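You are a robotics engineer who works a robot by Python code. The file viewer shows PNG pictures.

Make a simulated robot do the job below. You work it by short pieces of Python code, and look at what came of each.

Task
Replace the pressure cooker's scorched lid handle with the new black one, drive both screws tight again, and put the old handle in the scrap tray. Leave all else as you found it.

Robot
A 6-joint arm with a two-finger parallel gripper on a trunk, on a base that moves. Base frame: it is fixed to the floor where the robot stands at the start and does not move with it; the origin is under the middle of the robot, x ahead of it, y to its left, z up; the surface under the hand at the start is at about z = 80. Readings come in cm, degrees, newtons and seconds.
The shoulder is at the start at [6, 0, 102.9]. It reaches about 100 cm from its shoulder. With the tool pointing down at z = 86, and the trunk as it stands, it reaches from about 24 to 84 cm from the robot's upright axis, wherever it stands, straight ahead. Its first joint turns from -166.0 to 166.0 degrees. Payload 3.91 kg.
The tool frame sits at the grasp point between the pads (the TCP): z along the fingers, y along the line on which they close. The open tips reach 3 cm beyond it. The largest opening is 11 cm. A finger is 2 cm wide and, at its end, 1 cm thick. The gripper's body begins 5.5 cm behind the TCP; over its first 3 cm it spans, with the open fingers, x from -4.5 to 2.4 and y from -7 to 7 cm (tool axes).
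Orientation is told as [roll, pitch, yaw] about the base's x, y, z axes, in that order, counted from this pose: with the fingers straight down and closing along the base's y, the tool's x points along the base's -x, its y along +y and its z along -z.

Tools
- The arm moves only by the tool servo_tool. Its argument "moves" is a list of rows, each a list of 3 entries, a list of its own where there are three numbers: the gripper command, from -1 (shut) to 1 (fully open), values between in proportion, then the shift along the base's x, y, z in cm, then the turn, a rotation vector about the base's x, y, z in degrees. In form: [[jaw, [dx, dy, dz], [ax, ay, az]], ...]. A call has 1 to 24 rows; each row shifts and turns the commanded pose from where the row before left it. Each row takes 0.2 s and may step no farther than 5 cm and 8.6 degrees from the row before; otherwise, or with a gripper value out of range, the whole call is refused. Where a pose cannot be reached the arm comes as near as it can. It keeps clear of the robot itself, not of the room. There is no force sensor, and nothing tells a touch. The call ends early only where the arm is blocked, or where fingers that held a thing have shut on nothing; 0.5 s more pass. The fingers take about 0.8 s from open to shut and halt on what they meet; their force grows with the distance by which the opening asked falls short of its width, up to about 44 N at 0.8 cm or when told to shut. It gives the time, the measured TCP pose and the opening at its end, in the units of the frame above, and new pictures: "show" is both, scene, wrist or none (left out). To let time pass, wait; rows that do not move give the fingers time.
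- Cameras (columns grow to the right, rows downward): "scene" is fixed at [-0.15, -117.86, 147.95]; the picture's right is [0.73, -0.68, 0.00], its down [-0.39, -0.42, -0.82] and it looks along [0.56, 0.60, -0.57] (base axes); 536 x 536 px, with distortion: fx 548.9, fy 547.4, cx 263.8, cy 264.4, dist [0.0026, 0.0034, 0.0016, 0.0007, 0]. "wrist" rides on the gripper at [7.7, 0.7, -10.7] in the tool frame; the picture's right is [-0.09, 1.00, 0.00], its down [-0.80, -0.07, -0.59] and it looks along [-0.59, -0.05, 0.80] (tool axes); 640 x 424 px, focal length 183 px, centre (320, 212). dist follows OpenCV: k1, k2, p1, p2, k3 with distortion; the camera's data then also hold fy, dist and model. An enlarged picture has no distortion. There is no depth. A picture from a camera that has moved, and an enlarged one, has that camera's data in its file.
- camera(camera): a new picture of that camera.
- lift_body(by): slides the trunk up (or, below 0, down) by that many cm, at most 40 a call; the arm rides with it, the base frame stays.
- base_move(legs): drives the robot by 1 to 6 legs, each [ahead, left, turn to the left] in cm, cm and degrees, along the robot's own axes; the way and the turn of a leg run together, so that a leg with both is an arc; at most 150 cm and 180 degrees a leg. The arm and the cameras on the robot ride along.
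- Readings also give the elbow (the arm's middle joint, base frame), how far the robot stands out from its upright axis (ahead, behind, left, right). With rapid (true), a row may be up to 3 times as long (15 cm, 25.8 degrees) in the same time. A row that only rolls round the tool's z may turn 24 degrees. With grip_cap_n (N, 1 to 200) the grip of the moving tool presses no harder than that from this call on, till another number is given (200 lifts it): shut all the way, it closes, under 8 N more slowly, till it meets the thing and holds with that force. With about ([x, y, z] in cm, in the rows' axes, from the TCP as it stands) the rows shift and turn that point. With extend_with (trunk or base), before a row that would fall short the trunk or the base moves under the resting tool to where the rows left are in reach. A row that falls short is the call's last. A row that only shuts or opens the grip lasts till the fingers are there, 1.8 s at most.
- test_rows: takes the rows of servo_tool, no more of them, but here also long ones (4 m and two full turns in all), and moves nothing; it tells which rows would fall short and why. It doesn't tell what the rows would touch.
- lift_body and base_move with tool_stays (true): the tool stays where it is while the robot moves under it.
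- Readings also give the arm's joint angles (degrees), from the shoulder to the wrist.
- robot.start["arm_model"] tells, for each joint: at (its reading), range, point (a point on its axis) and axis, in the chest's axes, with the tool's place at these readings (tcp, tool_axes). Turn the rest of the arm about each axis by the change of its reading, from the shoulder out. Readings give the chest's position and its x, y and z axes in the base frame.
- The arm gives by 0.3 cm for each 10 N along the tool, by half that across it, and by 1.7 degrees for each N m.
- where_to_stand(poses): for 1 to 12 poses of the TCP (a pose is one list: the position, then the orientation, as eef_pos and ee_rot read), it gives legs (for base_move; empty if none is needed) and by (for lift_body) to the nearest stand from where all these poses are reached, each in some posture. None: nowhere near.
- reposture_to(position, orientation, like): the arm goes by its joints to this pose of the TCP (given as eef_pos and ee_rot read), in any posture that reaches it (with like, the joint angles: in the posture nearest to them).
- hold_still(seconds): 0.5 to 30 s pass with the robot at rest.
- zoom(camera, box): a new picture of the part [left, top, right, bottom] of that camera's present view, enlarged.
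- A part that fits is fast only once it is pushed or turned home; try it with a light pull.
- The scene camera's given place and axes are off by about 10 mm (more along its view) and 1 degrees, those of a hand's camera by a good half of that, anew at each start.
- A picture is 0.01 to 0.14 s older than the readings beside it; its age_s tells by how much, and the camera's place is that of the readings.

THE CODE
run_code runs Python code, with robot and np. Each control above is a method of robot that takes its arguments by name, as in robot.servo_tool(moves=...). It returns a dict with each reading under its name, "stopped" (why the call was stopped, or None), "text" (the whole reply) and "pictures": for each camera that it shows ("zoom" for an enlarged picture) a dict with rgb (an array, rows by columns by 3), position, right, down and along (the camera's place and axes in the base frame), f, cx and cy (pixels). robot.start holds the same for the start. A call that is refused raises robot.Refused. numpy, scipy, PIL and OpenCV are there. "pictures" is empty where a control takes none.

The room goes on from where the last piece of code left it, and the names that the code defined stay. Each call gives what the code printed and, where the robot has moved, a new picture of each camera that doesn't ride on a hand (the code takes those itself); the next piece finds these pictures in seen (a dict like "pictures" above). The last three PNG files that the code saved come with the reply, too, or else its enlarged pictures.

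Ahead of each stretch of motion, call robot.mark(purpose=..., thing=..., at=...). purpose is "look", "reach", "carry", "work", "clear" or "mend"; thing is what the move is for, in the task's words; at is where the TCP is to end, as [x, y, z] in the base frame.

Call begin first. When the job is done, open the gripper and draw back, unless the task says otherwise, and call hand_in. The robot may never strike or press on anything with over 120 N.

Request:
begin()

```text
The code runs in /workdir/runs/start0.
time_s: 0.0
eef_pos: [39.2, -42.16, 117.73]
ee_rot: [0.1, 0.0, -7.0]
gripper_width: 10.99
joint angles: [44.7, 29.7, 0.0, 59.3, 0.0, 91.0, -37.8]
elbow: [18.0, -11.78, 142.78]
trunk travel left (down, up): [-44.4, 9.6]
robot x, y, heading: [-0.14, -0.26, 0.0]
stands out: [48.4, 28.0, 28.0, 49.2]
chest position: [-0.06, -0.15, 102.93]
chest axes: [[1.0, 0.0, -0.0006], [0.0, 1.0, 0.0013], [0.0006, -0.0013, 1.0]]
at 0 s; pictures: scene
```

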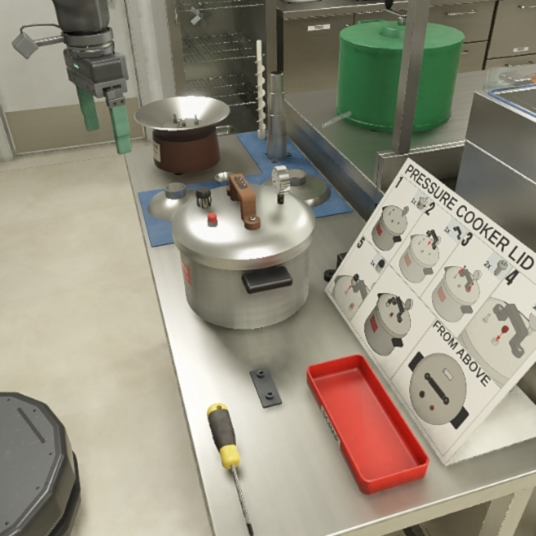

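```python
from PIL import Image
import json
def save(p,name):
    Image.fromarray(np.asarray(p['rgb']).astype(np.uint8)).save(name)
print({k:v for k,v in robot.start.items() if k not in('pictures',)})
z=robot.zoom(camera='scene',box=[320,150,536,470]); save(z['pictures']['zoom'],'a.png'); print(z['text'])
z=robot.zoom(camera='scene',box=[160,150,340,330]); save(z['pictures']['zoom'],'b.png')
w=robot.camera(camera='wrist'); save(w['pictures']['wrist'],'c.png'); print({k:v for k,v in w['pictures']['wrist'].items() if k!='rgb'})
```

```text
{'stopped': None, 'text': 'time_s: 0.0\neef_pos: [39.2, -42.16, 117.73]\nee_rot: [0.1, 0.0, -7.0]\ngripper_width: 10.99\njoint angles: [44.7, 29.7, 0.0, 59.3, 0.0, 91.0, -37.8]\nelbow: [18.0, -11.78, 142.78]\ntrunk travel left (down, up): [-44.4, 9.6]\nrobot x, y, heading: [-0.14, -0.26, 0.0]\nstands out: [48.4, 28.0, 28.0, 49.2]\nchest position: [-0.06, -0.15, 102.93]\nchest axes: [[1.0, 0.0, -0.0006], [0.0, 1.0, 0.0013], [0.0006, -0.0013, 1.0]]', 'time_s': 0.0, 'eef_pos': [39.2, -42.16, 117.73], 'ee_rot': [0.1, 0.0, -7.0], 'gripper_width': 10.99, 'joint angles': [44.7, 29.7, 0.0, 59.3, 0.0, 91.0, -37.8], 'elbow': [18.0, -11.78, 142.78], 'trunk travel left (down, up)': [-44.4, 9.6], 'robot x, y, heading': [-0.14, -0.26, 0.0], 'stands out': [48.4, 28.0, 28.0, 49.2], 'chest position': [-0.06, -0.15, 102.93], 'chest axes': [[1.0, 0.0, -0.0006], [0.0, 1.0, 0.0013], [0.0006, -0.0013, 1.0]], 'arm_model': {'at': [44.72, 29.68, 0.0, 59.28, -0.01, 91.03, -37.76], 'range': [[-164.0, 164.0], [-84.0, 118.0], [0.0, 0.0], [2.0, 152.0], [-164.0, 164.0], [-115.0, 115.0], [-172.0, 172.0]], 'point': [[5.95, 0.11, -17.98], [5.94, 0.13, 0.02], [10.47, -4.35, 11.23], [17.95, -11.74, 39.87], [26.2, -19.92, 35.1], [39.01, -41.77, 35.58], [39.02, -41.78, 28.58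]], 'axis': [[0.0006, -0.0013, -1.0], [0.7037, 0.7105, -0.0005], [0.0, 0.0, 0.0], [0.7037, 0.7105, -0.0005], [0.7104, -0.7035, 0.0196], [0.7037, 0.7105, -0.0007], [0.0006, -0.0016, -1.0]], 'slides': [False, False, False, False, False, False, False], 'tcp': [39.03, -41.8, 15.08], 'tool_axes': [[-0.9926, 0.1212, -0.0008], [0.1212, 0.9926, -0.0015], [0.0006, -0.0016, -1.0]]}}
1.67 times; it has an f, cx and cy of its own
{'position': array([ 31.68, -40.45, 128.55]), 'right': array([0.208 , 0.9781, 0.    ]), 'down': array([ 0.7879, -0.1676,  0.5926]), 'along': array([ 0.5797, -0.1232, -0.8055]), 'f': 183.0, 'cx': 320.0, 'cy': 212.0, 'age_s': 0.032}
at 0 s; pictures: a.png, b.png, c.png
```

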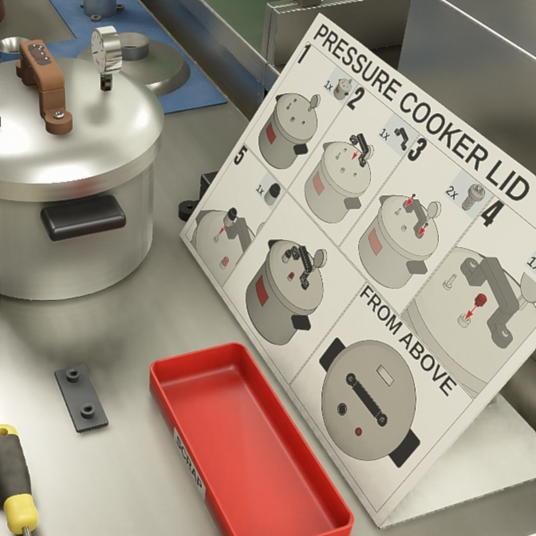

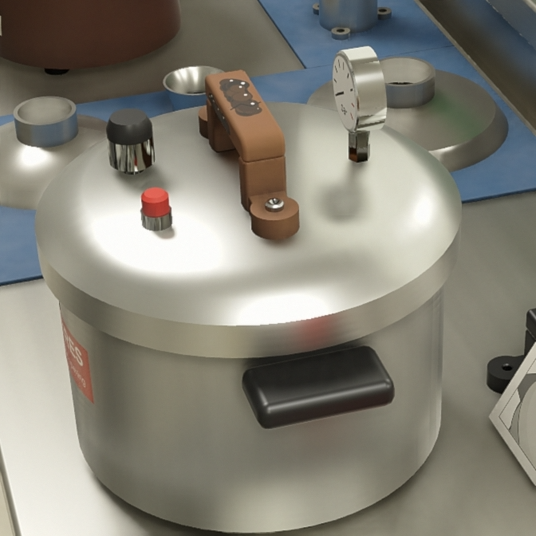

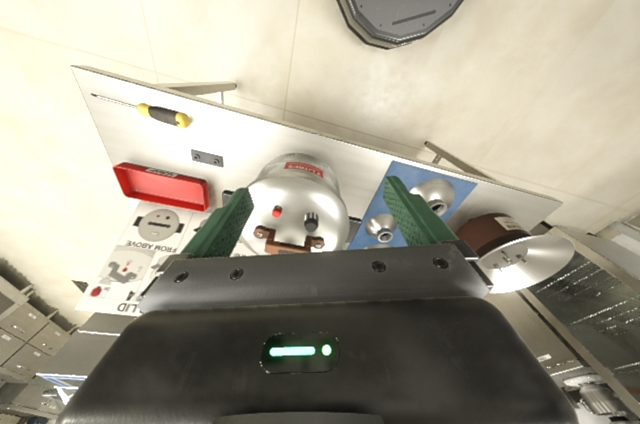

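```python
z=robot.zoom(camera='wrist',box=[240,190,350,270]); save(z['pictures']['zoom'],'a.png'); print(z['text'],{k:v for k,v in z['pictures']['zoom'].items() if k!='rgb'}, z['pictures']['zoom']['rgb'].shape)
z=robot.zoom(camera='wrist',box=[80,70,250,230]); save(z['pictures']['zoom'],'b.png')
z=robot.zoom(camera='scene',box=[190,355,330,536]); save(z['pictures']['zoom'],'c.png')
```

```text
5.30 times; it has an f, cx and cy of its own {'position': array([ 31.68, -40.45, 128.55]), 'right': array([0.208 , 0.9781, 0.    ]), 'down': array([ 0.7879, -0.1676,  0.5926]), 'along': array([ 0.5797, -0.1232, -0.8055]), 'f': 969.9, 'cx': 452.5, 'cy': 116.6, 'age_s': 0.032} (424, 640, 3)
at 0 s; pictures: a.png, b.png, c.png
```

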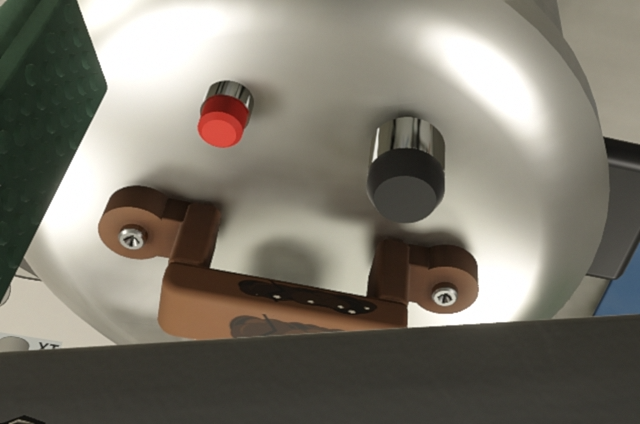

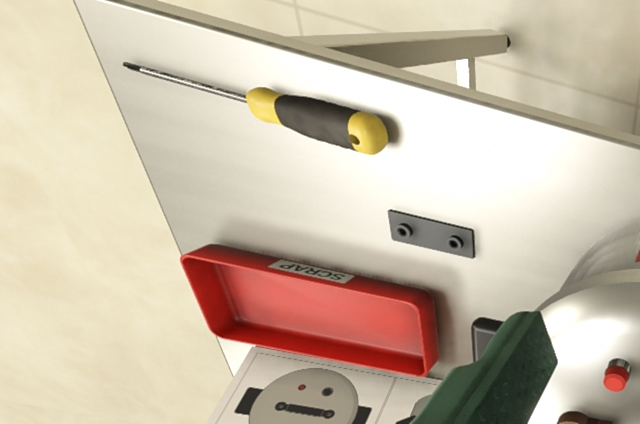

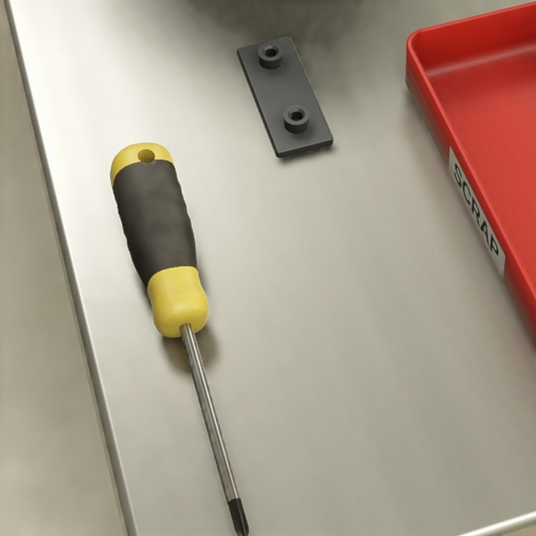

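```python
z=robot.zoom(camera='scene',box=[360,165,470,295]); save(z['pictures']['zoom'],'a.png')
z=robot.zoom(camera='scene',box=[425,225,536,345]); save(z['pictures']['zoom'],'b.png')
z=robot.zoom(camera='scene',box=[205,160,295,250]); save(z['pictures']['zoom'],'c.png')
```

```text
at 0 s; pictures: a.png, b.png, c.png
```

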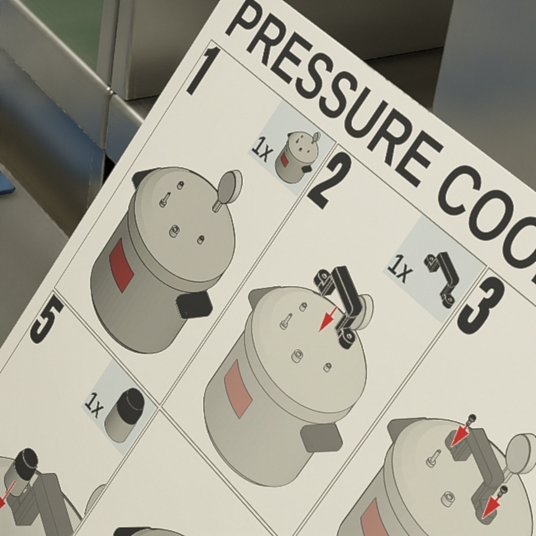

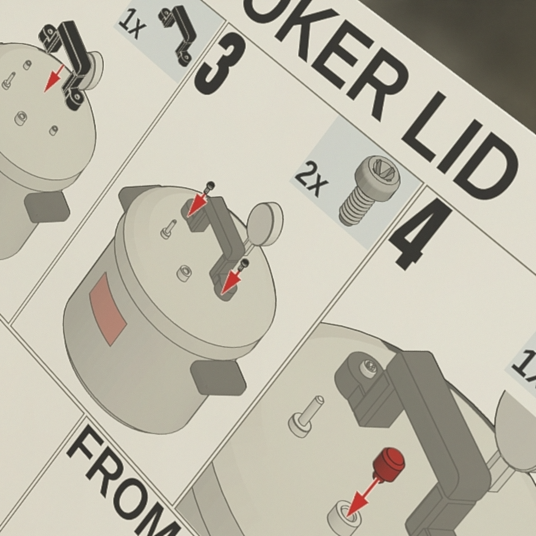

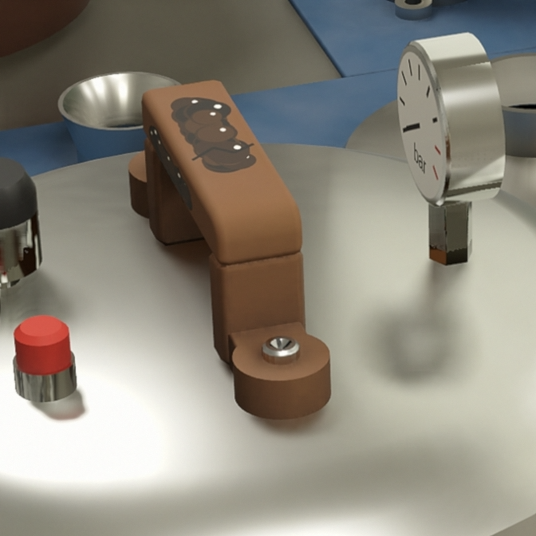

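```python
from scipy.spatial.transform import Rotation as Rot
from PIL import ImageDraw
import cv2, pickle
np.set_printoptions(precision=2,suppress=True,linewidth=160)
R0=np.diag([-1.,1,-1])
def Rof(rpy): return Rot.from_euler('xyz',rpy,degrees=True).as_matrix()@R0
def rpyof(R): return Rot.from_matrix(R@R0.T).as_euler('xyz',degrees=True)
state={'last':robot.start}
def pose():
    r=state['last']; return np.array(r['eef_pos'],float),Rof(r['ee_rot'])
P={}
def snap(name,cam,box=None,fn=None):
    if box is None: p=robot.camera(camera=cam)['pictures'][cam]
    else: p=robot.zoom(camera=cam,box=[int(round(b)) for b in box])['pictures']['zoom']
    p=dict(p); p['cam']=cam; p['tcp'],p['R']=pose(); P[name]=p
    save(p,(fn or name)+'.png'); return p
def ray(p,u,v):
    d=np.array(p['right'])*(u-p['cx'])/p['f']+np.array(p['down'])*(v-p['cy'])/p.get('fy',p['f'])+np.array(p['along'])
    return np.array(p['position'],float),d/np.linalg.norm(d)
def tri(rays):
    A=np.zeros((3,3));b=np.zeros(3)
    for o,d in rays:
        M=np.eye(3)-np.outer(d,d);A+=M;b+=M@o
    x=np.linalg.solve(A,b)
    return x,[round(float(np.linalg.norm(np.cross(x-o,d))),2) for o,d in rays]
def onz(r,z):
    o,d=r; return o+d*(z-o[2])/d[2]
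snap('w0_lid','wrist',[240,190,350,270]); snap('w0_tab','wrist',[80,70,250,230]); snap('s0_tab','scene',[190,355,330,536]); snap('s0_h','scene',[205,160,295,250]); snap('s0','scene'); snap('w0','wrist')
print('screwA',tri([ray(P['w0_lid'],131,238),ray(P['s0_h'],281,345)]))
print('red',tri([ray(P['w0_lid'],219,131),ray(P['s0_h'],41,327)]))
print('h1',tri([ray(P['w0_tab'],403,231),ray(P['s0_tab'],297,115)]))
print('h2',tri([ray(P['w0_tab'],455,243),ray(P['s0_tab'],271,52)]))
print('tip',tri([ray(P['w0_tab'],123,64),ray(P['s0_tab'],244,535)]))
print('butt',tri([ray(P['w0_tab'],387,139),ray(P['s0_tab'],139,147)]))
snap('s0_new','scene',[305,235,375,305]); snap('w0_sa','wrist',[245,222,280,248]); snap('s0_grip','scene',[10,0,170,160])
```

```text
screwA (array([ 53.8 , -57.61, 101.44]), [0.37, 0.37])
red (array([ 49.36, -52.42, 101.67]), [0.49, 0.49])
h1 (array([ 41.16, -75.31,  81.73]), [0.2, 0.2])
h2 (array([ 43.31, -70.99,  81.69]), [0.22, 0.22])
tip (array([ 24.  , -90.06,  81.03]), [0.15, 0.15])
butt (array([ 33.48, -71.53,  82.07]), [0.2, 0.2])
at 0 s; pictures: s0_new.png, w0_sa.png, s0_grip.png
```

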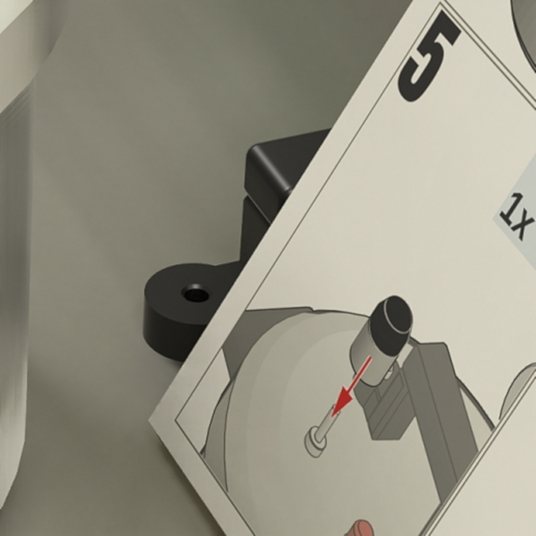

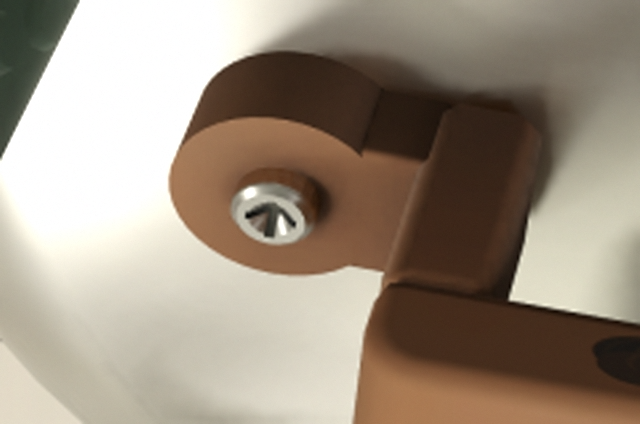

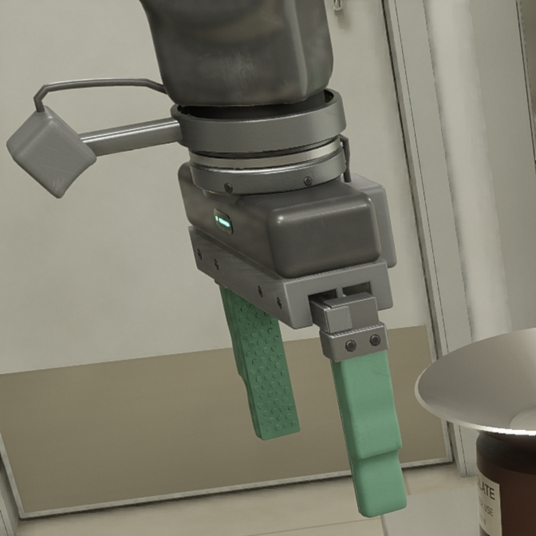

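```python
s0=P['s0'];w0=P['w0']
print({k:v for k,v in s0.items() if k not in('rgb',)})
zt=80.4
e1=onz(ray(w0,72,67),zt); e2=onz(ray(w0,561,202),zt); print('edge wrist',e1,e2)
e3=onz(ray(s0,213,535),zt); e4=onz(ray(s0,128,165),zt); print('edge scene',e3,e4)
V=(e2-e1)/np.linalg.norm(e2-e1); U=np.array([V[1],-V[0],0]); print(U,V,np.degrees(np.arctan2(U[1],U[0])))
def uv(p): return np.array([p@U,p@V,p[2]])
print('edge',uv(e1),uv(e2),uv(e3),uv(e4))
for n,(u,v,z) in dict(tray1=(307,367,83.3),tray2=(361,354,83.3),tray3=(430,460,83.3),tray4=(364,485,83.3),sheetBL=(325,290,zt),sheetBR=(445,465,zt),newhole=(330.5,273.3,81.7)).items():
    p=onz(ray(s0,u,v),z); print(n,p,uv(p))
print('tray corner',tri([ray(P['w0_tab'],432,292),ray(P['s0_tab'],409,35)]))
A=onz(ray(P['w0_lid'],131,238),101.4);B=onz(ray(P['w0_lid'],444,296),101.4);print(A,B,uv(A),uv(B),np.linalg.norm(A-B))
am=robot.start['arm_model']
idx=[0,1,3,4,5,6]
q0=np.array(am['at'])[idx]; pts=np.array(am['point'])[idx]; axs=np.array(am['axis'])[idx]; axs/=np.linalg.norm(axs,axis=1)[:,None]; rng=np.array(am['range'])[idx]
tcp0=np.array(am['tcp']); Rt0=np.array(am['tool_axes']).T
def fk_ch(q,allp=False):
    R=np.eye(3);t=np.zeros(3);L=[]
    for i in range(6):
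        L.append(R@pts[i]+t)
        Ri=Rot.from_rotvec(axs[i]*np.radians(q[i]-q0[i])).as_matrix()
        t=t+R@(pts[i]-Ri@pts[i]);R=R@Ri
    return (R@tcp0+t,R@Rt0,L) if allp else (R@tcp0+t,R@Rt0)
def chest(r=None):
    r=r or state['last']; return np.array(r['chest position']),np.array(r['chest axes']).T
def qnow(r=None): return np.array((r or state['last'])['joint angles'])[idx]
def fk(q,ch=None):
    c,Rc=ch or chest(); p,R=fk_ch(q); return c+Rc@p,Rc@R
from scipy.optimize import least_squares
def ik(p,R,qi,ch=None):
    def f(q):
        pp,RR=fk(q,ch); return np.r_[pp-p,20*Rot.from_matrix(RR@R.T).as_rotvec()]
    s=least_squares(f,qi); return s.x,np.linalg.norm(s.fun)
print(fk(qnow()),pose())
```

```text
{'position': array([  -0.15, -117.86,  147.95]), 'right': array([ 0.73, -0.68,  0.  ]), 'down': array([-0.39, -0.42, -0.82]), 'along': array([ 0.56,  0.6 , -0.57]), 'f': 548.9, 'cx': 263.8, 'cy': 264.4, 'fy': 547.4, 'dist': array([0., 0., 0., 0., 0.]), 'model': 'radial', 'age_s': 0.051, 'cam': 'scene', 'tcp': array([ 39.2 , -42.16, 117.73]), 'R': array([[-0.99,  0.12,  0.  ],
       [ 0.12,  0.99,  0.  ],
       [-0.  ,  0.  , -1.  ]])}
edge wrist [ 19.35 -90.14  80.4 ] [78.26 27.02 80.4 ]
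edge scene [ 20.49 -86.42  80.4 ] [71.57 16.57 80.4 ]
[ 0.89 -0.45  0.  ] [0.45 0.89 0.  ] -26.69324348617698
edge [ 57.78 -71.84  80.4 ] [57.78 59.29 80.4 ] [ 57.13 -68.01  80.4 ] [56.49 46.96 80.4 ]
tray1 [ 48.26 -76.33  83.3 ] [ 77.41 -46.52  83.3 ]
tray2 [ 57.02 -80.42  83.3 ] [ 87.07 -46.24  83.3 ]
tray3 [ 47.73 -99.75  83.3 ] [ 87.46 -67.67  83.3 ]
tray4 [ 38.18 -95.99  83.3 ] [ 77.23 -68.61  83.3 ]
sheetBL [ 68.71 -62.25  80.4 ] [ 89.35 -24.75  80.4 ]
sheetBR [  50.72 -100.84   80.4 ] [ 90.61 -67.31  80.4 ]
newhole [ 72.44 -60.33  81.7 ] [ 91.82 -21.36  81.7 ]
tray corner (array([ 48.15, -75.99,  82.67]), [0.58, 0.58])
[ 54.3  -57.84 101.4 ] [ 59.91 -46.8  101.4 ] [ 74.5  -27.28 101.4 ] [ 74.55 -14.9  101.4 ] 12.381750297011036
(array([ 39.  , -41.96, 117.9 ]), array([[-0.99,  0.12, -0.  ],
       [ 0.12,  0.99, -0.  ],
       [-0.  , -0.  , -1.  ]])) (array([ 39.2 , -42.16, 117.73]), array([[-0.99,  0.12,  0.  ],
       [ 0.12,  0.99,  0.  ],
       [-0.  ,  0.  , -1.  ]]))
at 0 s; pictures: none, as the robot has not moved
```

```python
Z=np.array([0,0,1.])
def xyz(u,v,z): return u*U+v*V+z*Z
def Rzx(zd,xd):
    zd=np.array(zd,float);zd/=np.linalg.norm(zd);xd=np.array(xd,float);xd=xd-zd*(xd@zd);xd/=np.linalg.norm(xd);return np.c_[xd,np.cross(zd,xd),zd]
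ch=(np.array([7.,-29.,102.93]),np.eye(3))
a=np.radians(65);d65=U*np.sin(a)-V*np.cos(a)
for n,p,R,qi in [('pick',xyz(62.3,-53.5,84),Rzx(-Z,V),[60,30,100,0,40,50]),('place',xyz(60.7,-53.5,84),Rzx(-Z,-d65),[60,30,100,0,40,0]),
  ('coax',xyz(58.9,-52.7,82),Rzx(d65-0.07*Z,-Z),[80,60,130,30,-90,0]),('precoax',xyz(58.9,-52.7,82.5)-7*d65,Rzx(d65-0.07*Z,-Z),[80,60,130,30,-90,0]),
  ('A',xyz(74.5,-27.3,120),Rzx(-Z,-U),[30,30,60,0,90,0]),('B',xyz(74.5,-15,126),Rzx(-Z,-U),[30,30,60,0,90,0]),('new',xyz(98,-21,85),Rzx(-Z,-U),[30,60,60,0,70,0]),('tray',xyz(82,-57,86),Rzx(-Z,V),[60,50,60,0,70,0])]:
    print(n,*ik(p,R,np.array(qi,float),ch))
print({k:v for k,v in P['s0_h'].items() if k in('position','right','down','along','f','cx','cy')}, P['s0_h']['right'].tolist(), s0['right'].tolist(), s0['dist'].tolist())
snap('s0_sd','scene',[185,395,275,485]);snap('s0_sd2','scene',[200,446,290,536]);snap('w0_sd','wrist',[86,75,196,147]);snap('w0_hold','wrist',[150,125,256,195])
```

```text
pick [60.87 49.86 88.03  0.01 42.2  55.82] 1.4769723033205179e-10
place [ 61.92  48.96  90.24   0.01  40.88 -10.24] 1.8446308706774432e-10
coax [  71.08   77.45  118.77  -19.73 -101.2    -5.4 ] 2.0577053339011894e-12
precoax [  78.22   81.41  128.08  -28.76 -112.16  -13.71] 2.214088432508176e-11
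A [27.65 25.43 62.16  0.05 92.48 -0.96] 5.19316204989767e-09
B [ 13.61  24.9   53.4    0.07 101.75  13.1 ] 6.113483601425936e-10
new [22.4  73.62 31.91  0.06 74.54  4.27] 1.1224977984737129e-08
tray [54.01 65.47 48.05  0.02 66.57 62.67] 8.732013085330901e-11
{'position': array([  -0.15, -117.86,  147.95]), 'right': array([ 0.73, -0.68,  0.  ]), 'down': array([-0.39, -0.42, -0.82]), 'along': array([ 0.56,  0.6 , -0.57]), 'f': 3255.7, 'cx': 349.8, 'cy': 621.5} [0.7305, -0.6829, 0.0] [0.7305, -0.6829, 0.0] [0.0026, 0.0034, 0.0016, 0.0007, 0.0]
at 0 s; pictures: s0_sd2.png, w0_sd.png, w0_hold.png
```

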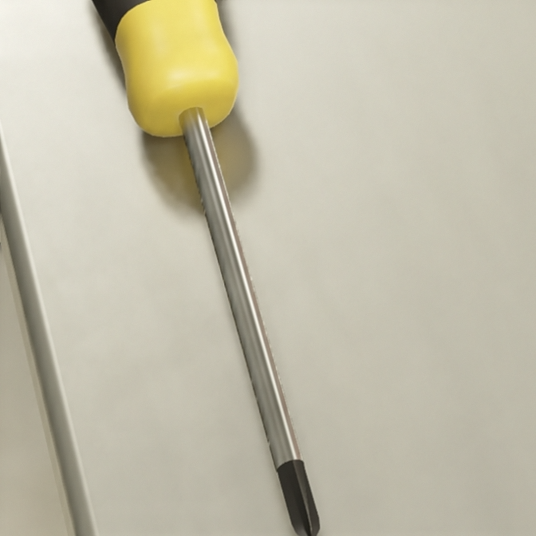

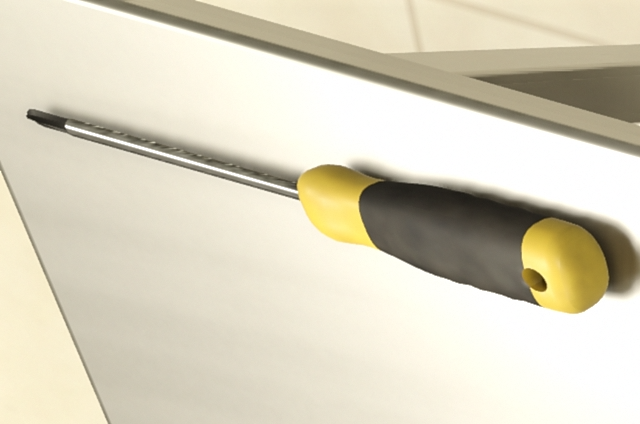

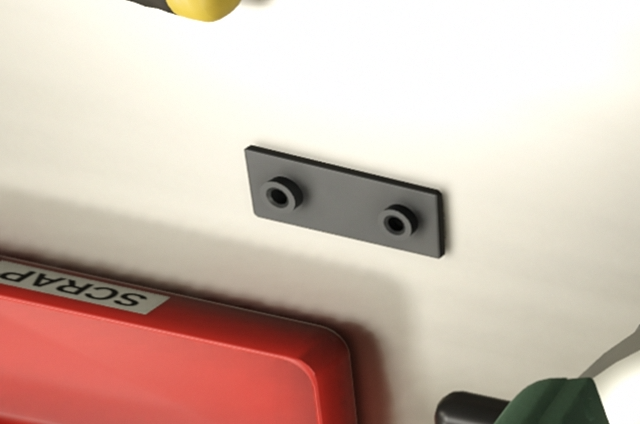

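```python
import time
def mosaic(name,k=3):
    base=robot.camera(camera='wrist')['pictures']['wrist']
    F=183.*k;W,H=640*k,424*k;img=np.zeros((H,W,3),np.uint8)
    for i in range(k):
        for j in range(k):
            b=[max(0,int(640*i/k)-2),max(0,int(424*j/k)-2),min(640,int(640*(i+1)/k)+2),min(424,int(424*(j+1)/k)+2)]
            p=robot.zoom(camera='wrist',box=b)['pictures']['zoom'];s=F/p['f']
            M=np.array([[s,0,W/2-s*p['cx']],[0,s,H/2-s*p['cy']]])
            t=cv2.warpAffine(np.asarray(p['rgb']).astype(np.uint8),M,(W,H),flags=cv2.INTER_CUBIC);m=cv2.warpAffine(np.full(p['rgb'].shape[:2],255,np.uint8),M,(W,H))==255
            m=cv2.erode(m.astype(np.uint8),np.ones((5,5)))>0
            img[m]=t[m]
    p=dict(base);p.update(rgb=img,f=F,cx=W/2,cy=H/2,cam='wrist');p['tcp'],p['R']=pose();P[name]=p;return p
t=time.time();mosaic('m0');print(time.time()-t)
LOG=[robot.start]
def upd(r):
    state['last']=r;LOG.append({k:v for k,v in r.items() if k!='pictures'})
    print('t',r['time_s'],'pos',r['eef_pos'],'uv',uv(np.array(r['eef_pos'])),'rot',r['ee_rot'],'w',r['gripper_width'],'q',qnow(r),'STOP' if r['stopped'] else '',r['stopped'] or '')
    return r
robot.mark(purpose='reach',thing='screwdriver',at=[44.7,-69.7,117.7])
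r=upd(robot.base_move(legs=[[5.5,-27.5,0]]));print(r['text'])
p=mosaic('m1');save(p,'m1.png')
```

```text
7.697157859802246
t 2.2 pos [44.81, -69.29, 117.81] uv [ 71.16 -41.78 117.81] rot [0.0, 0.0, -6.8] w 10.99 q [ 44.7  29.7  59.3   0.   91.1 -37.8]  
time_s: 2.2
eef_pos: [44.81, -69.29, 117.81]
ee_rot: [0.0, 0.0, -6.8]
gripper_width: 10.99
joint angles: [44.7, 29.7, 0.0, 59.3, 0.0, 91.1, -37.8]
elbow: [23.48, -39.24, 143.08]
trunk travel left (down, up): [-44.4, 9.6]
robot x, y, heading: [5.62, -27.64, 0.2]
stands out: [48.5, 28.0, 28.0, 49.2]
chest position: [5.57, -27.46, 102.87]
chest axes: [[1.0, 0.003, -0.0007], [-0.003, 1.0, 0.0014], [0.0007, -0.0014, 1.0]]
at 2 s; pictures: scene, m1.png
```

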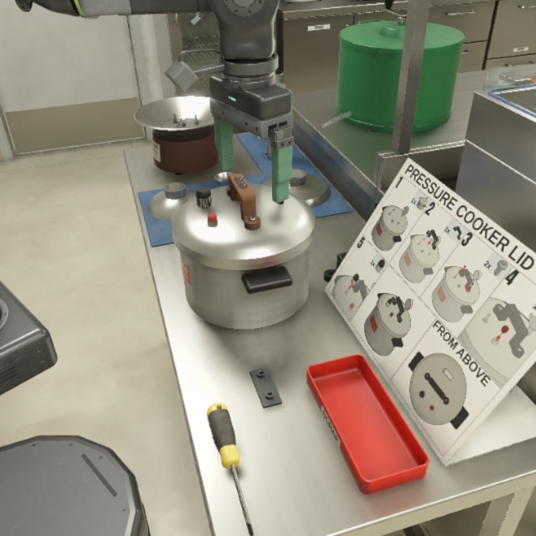

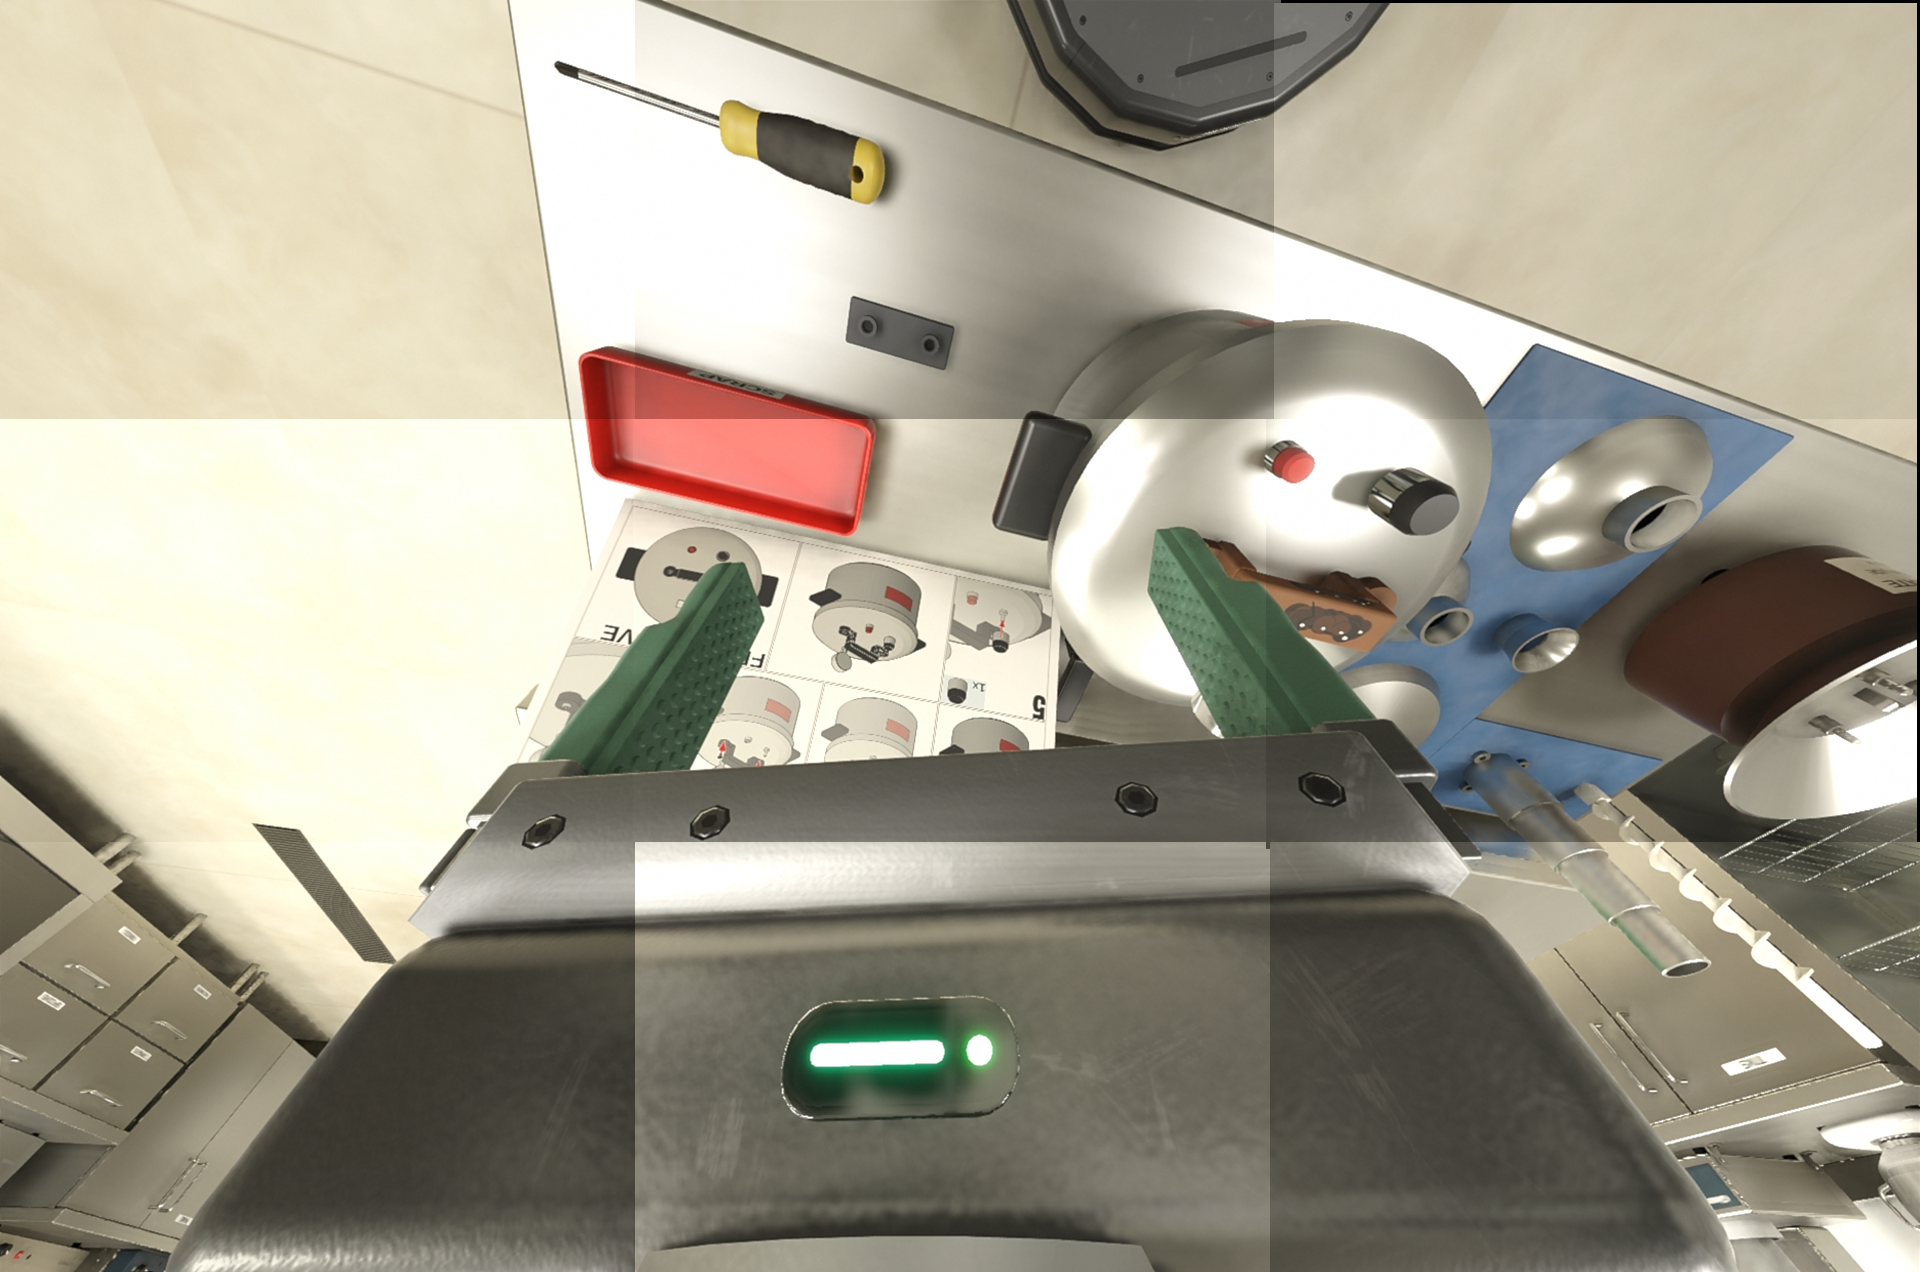

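```python
snap('s1_grip','scene',[160,50,320,210]); snap('s1_tips','scene',[205,120,295,210])
snap('w1_hold','wrist',[248,75,354,145]); snap('w1_sd','wrist',[180,10,306,80])
cmd={}
cmd['p'],cmd['R']=pose(); cmd['j']=1.0
def jaw(w): return float(np.clip(w/5.5-1,-1,1))
def seg(p0,R0_,j0,p1,R1,j1,ds=4.0,da=8.0,n=None):
    rv=Rot.from_matrix(R1@R0_.T).as_rotvec(degrees=True);dp=np.array(p1)-p0
    n=n or max(1,int(np.ceil(max(np.linalg.norm(dp)/ds,np.linalg.norm(rv)/da))))
    return [[float(j1),(dp/n).tolist(),(rv/n).tolist()] for i in range(n)]
def rows_to(wps):
    p,R,j=cmd['p'],cmd['R'],cmd['j'];rows=[]
    for w in wps:
        p1=np.array(w.get('p',p),float);R1=w.get('R',R);j1=w.get('j',j)
        rows+=seg(p,R,j,p1,R1,j1,w.get('ds',4.0),w.get('da',8.0),w.get('n'));p,R,j=p1,R1,j1
    return rows
def run(rows,**kw):
    nch=int(np.ceil(len(rows)/24));k=int(np.ceil(len(rows)/nch))
    for i in range(0,len(rows),k):
        ch_=rows[i:i+k];r=upd(robot.servo_tool(moves=ch_,**kw))
        for j,dp,rv in ch_:
            cmd['p']=cmd['p']+np.array(dp);cmd['R']=Rot.from_rotvec(rv,degrees=True).as_matrix()@cmd['R'];cmd['j']=j
        if r['stopped']:
            print(r['text']);cmd['p'],cmd['R']=pose();return r
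    p,R=pose();print('   meas-cmd',p-cmd['p'],Rot.from_matrix(R@cmd['R'].T).as_rotvec(degrees=True))
    return r
def go(*wps,**kw): return run(rows_to(wps),**kw)
def test(*wps):
    print(robot.test_rows(moves=rows_to(wps))['text'])
def mark(purpose,thing,at): robot.mark(purpose=purpose,thing=thing,at=[round(float(x),1) for x in at])
print(uv(tri([ray(P['m1'],556,65),ray(P['w0_sd'],27,114)])[0]),uv(tri([ray(P['m1'],857,174),ray(P['w0_sd'],535,279)])[0]))
print(tri([ray(P['m1'],867.5,325),ray(P['w0_hold'],278,196)]),tri([ray(P['m1'],930,344),ray(P['w0_hold'],397,224)]))
tp=xyz(62.3,-53.5,93)
mark('reach','screwdriver',xyz(62.3,-53.5,84))
go(dict(p=tp,R=Rzx(-Z,V),j=jaw(6.5)))
p=mosaic('m2');save(p,'m2.png')
```

```text
[ 62.11 -69.6   81.04] [ 62.56 -50.77  83.36]
(array([ 41.42, -75.64,  81.55]), [0.0, 0.0]) (array([ 43.65, -71.36,  81.42]), [0.01, 0.01])
t 5.6 pos [31.56, -75.67, 92.83] uv [ 62.19 -53.43  92.83] rot [0.0, 0.0, -116.8] w 6.54 q [60.4 41.9 83.   0.  55.  56.6]  
   meas-cmd [-0.07  0.11 -0.17] [ 0.    0.   -0.11]
at 6 s; pictures: scene, w1_hold.png, w1_sd.png, m2.png
```

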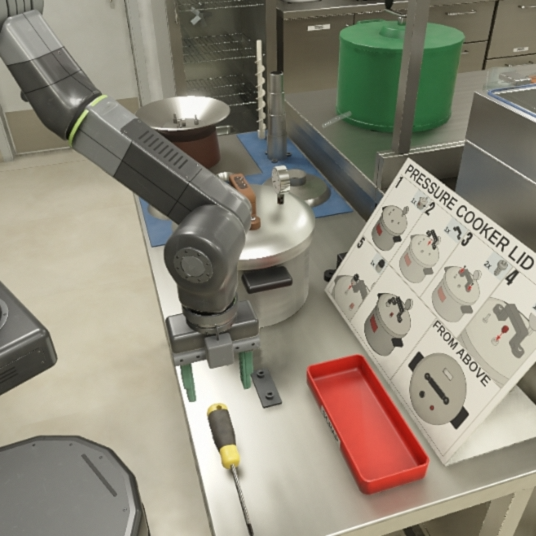

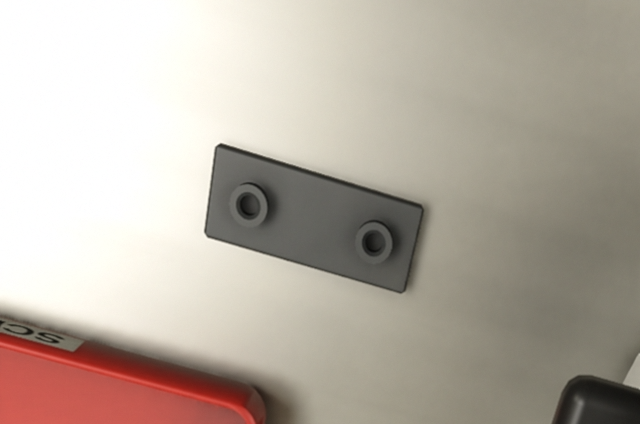

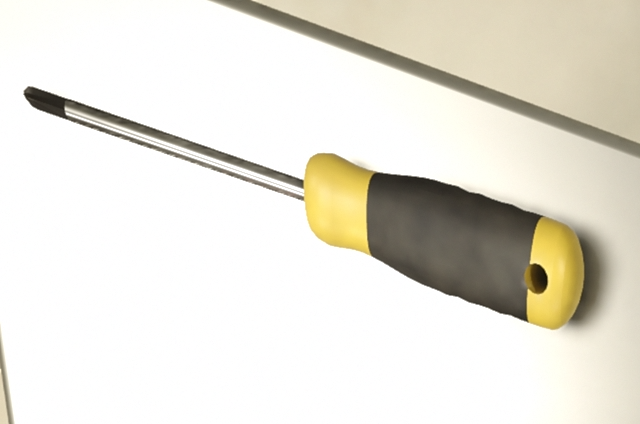

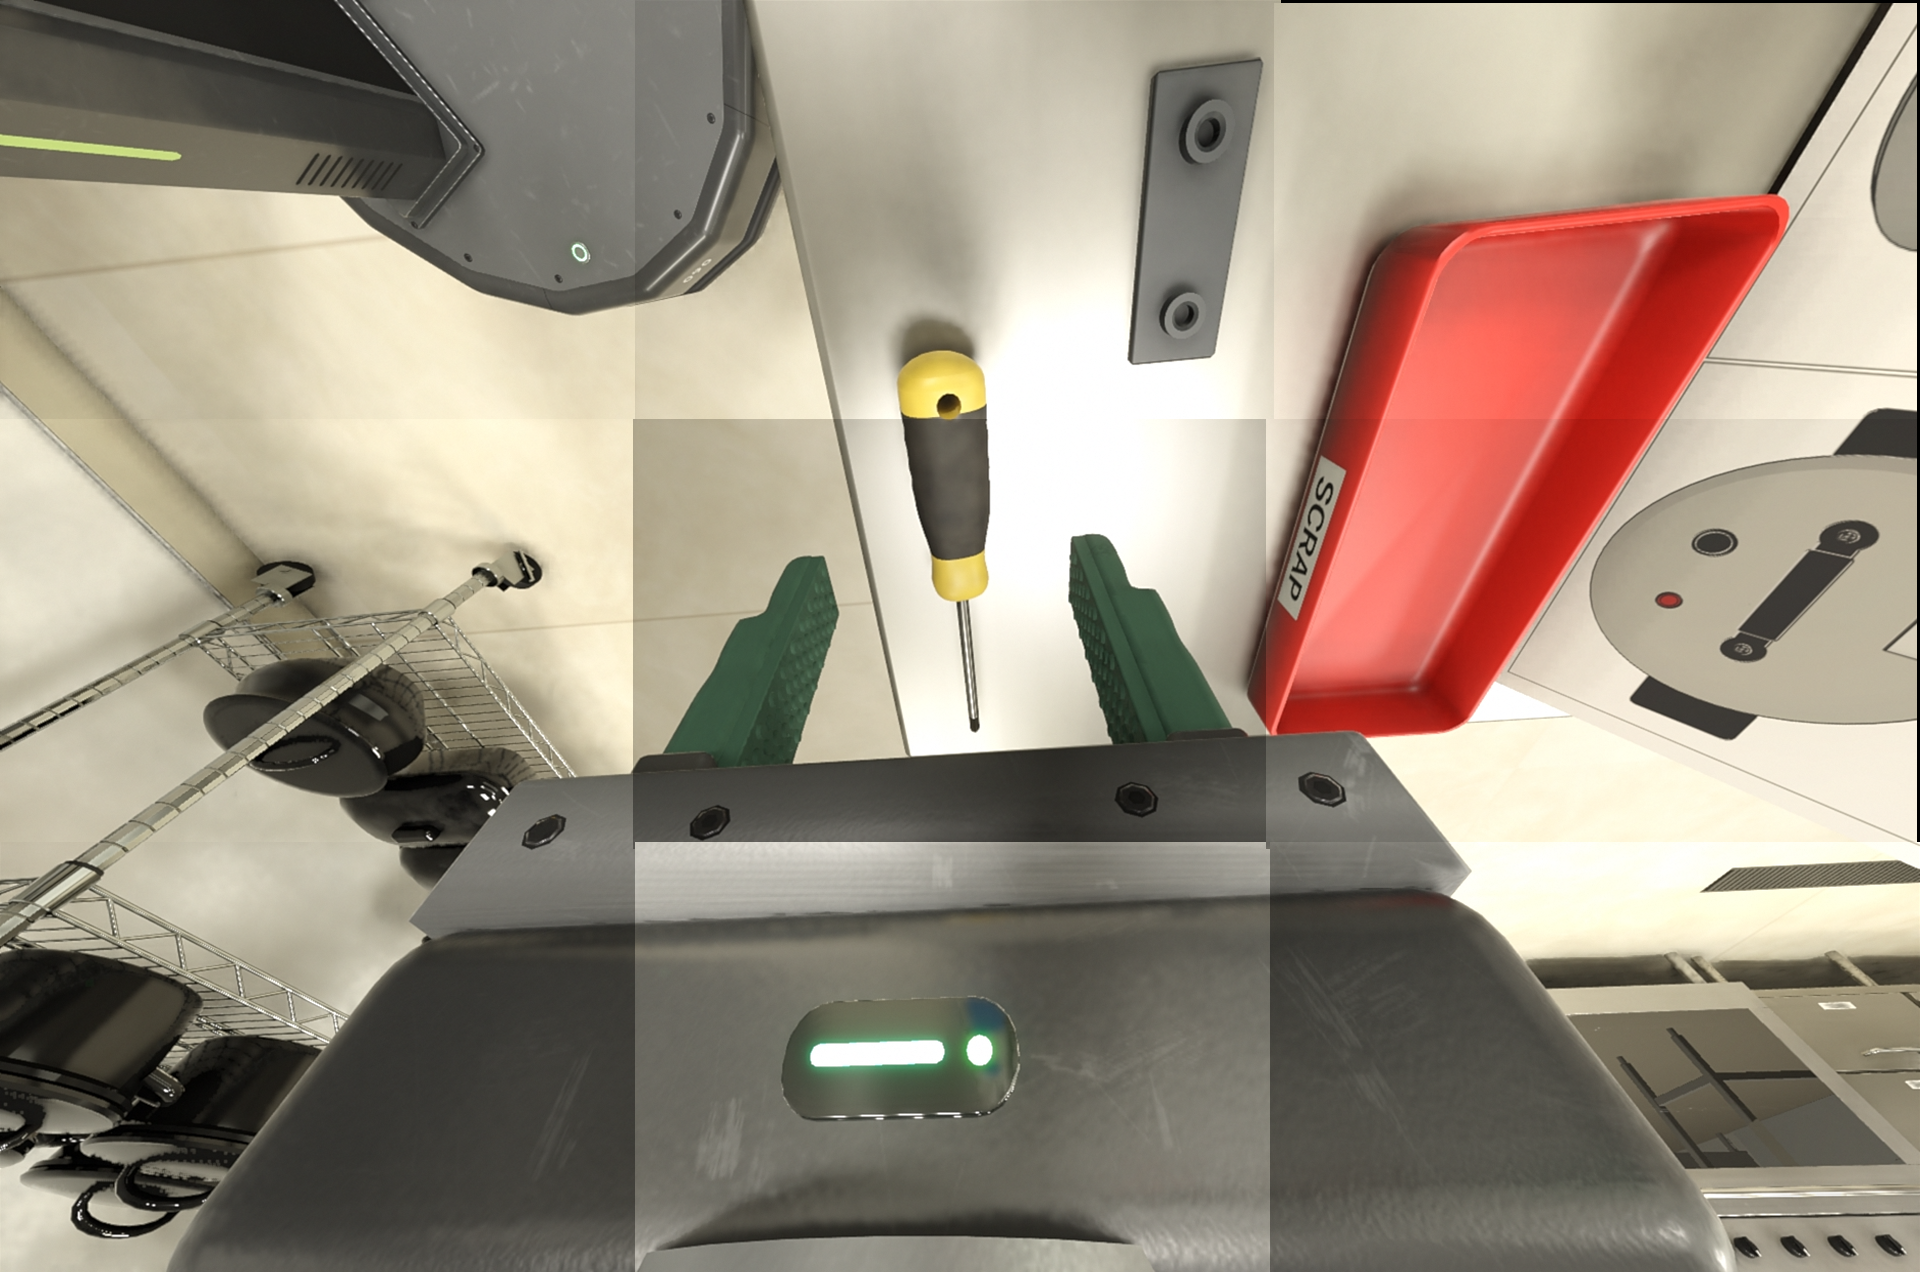

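```python
def crop(name,box,scale=4,grid=None):
    im=Image.fromarray(np.asarray(P[name]['rgb']).astype(np.uint8)).crop(box).resize((int((box[2]-box[0])*scale),int((box[3]-box[1])*scale)),Image.BICUBIC)
    return im
def tile(ims,fn,cols=None):
    ims=[Image.fromarray(np.asarray(P[i]['rgb']).astype(np.uint8)) if isinstance(i,str) else i for i in ims]
    cols=cols or len(ims);w=max(i.width for i in ims);h=max(i.height for i in ims);rows=-(-len(ims)//cols)
    o=Image.new('RGB',(w*cols,h*rows))
    for k,i in enumerate(ims):o.paste(i,(w*(k%cols),h*(k//cols)))
    o.save(fn)
snap('w2_hold','wrist',[320,15,485,125]); snap('s_hold','scene',[222,345,312,435]); snap('s2_tips','scene',[172,325,262,415]);snap('w2_f','wrist',[240,160,390,260])
```

```text
at 6 s; pictures: s_hold.png, s2_tips.png, w2_f.png
```

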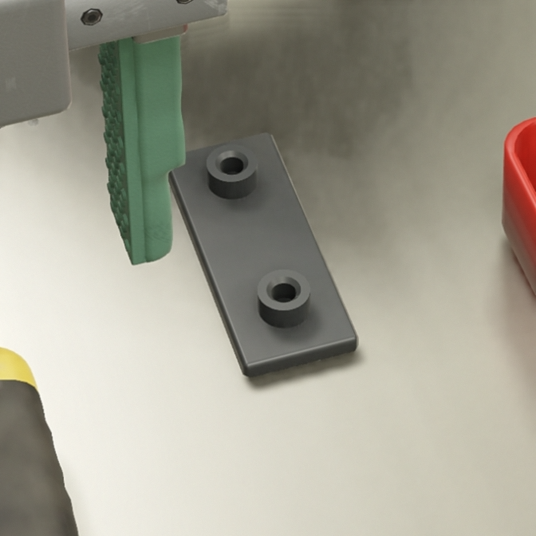

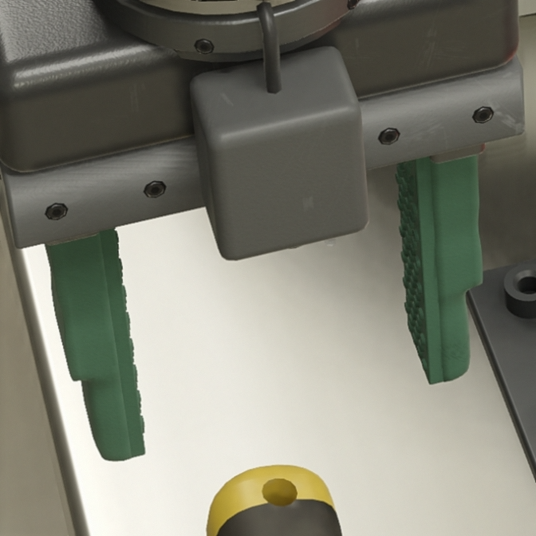

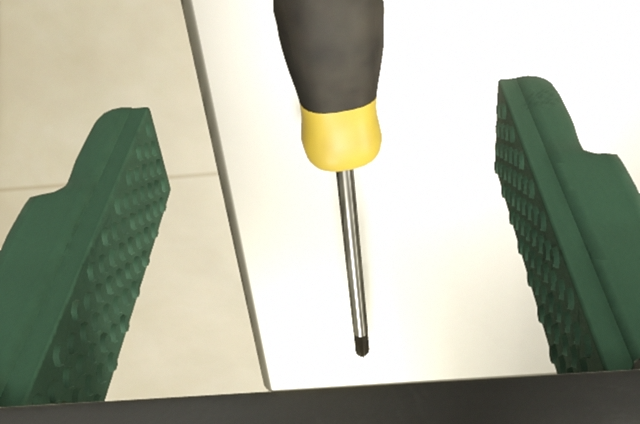

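```python
save(P['m0'],'a.png');save(P['w2_hold'],'b.png');save(P['s1_tips'],'c.png')
```

```text
at 6 s; pictures: a.png, b.png, c.png
```

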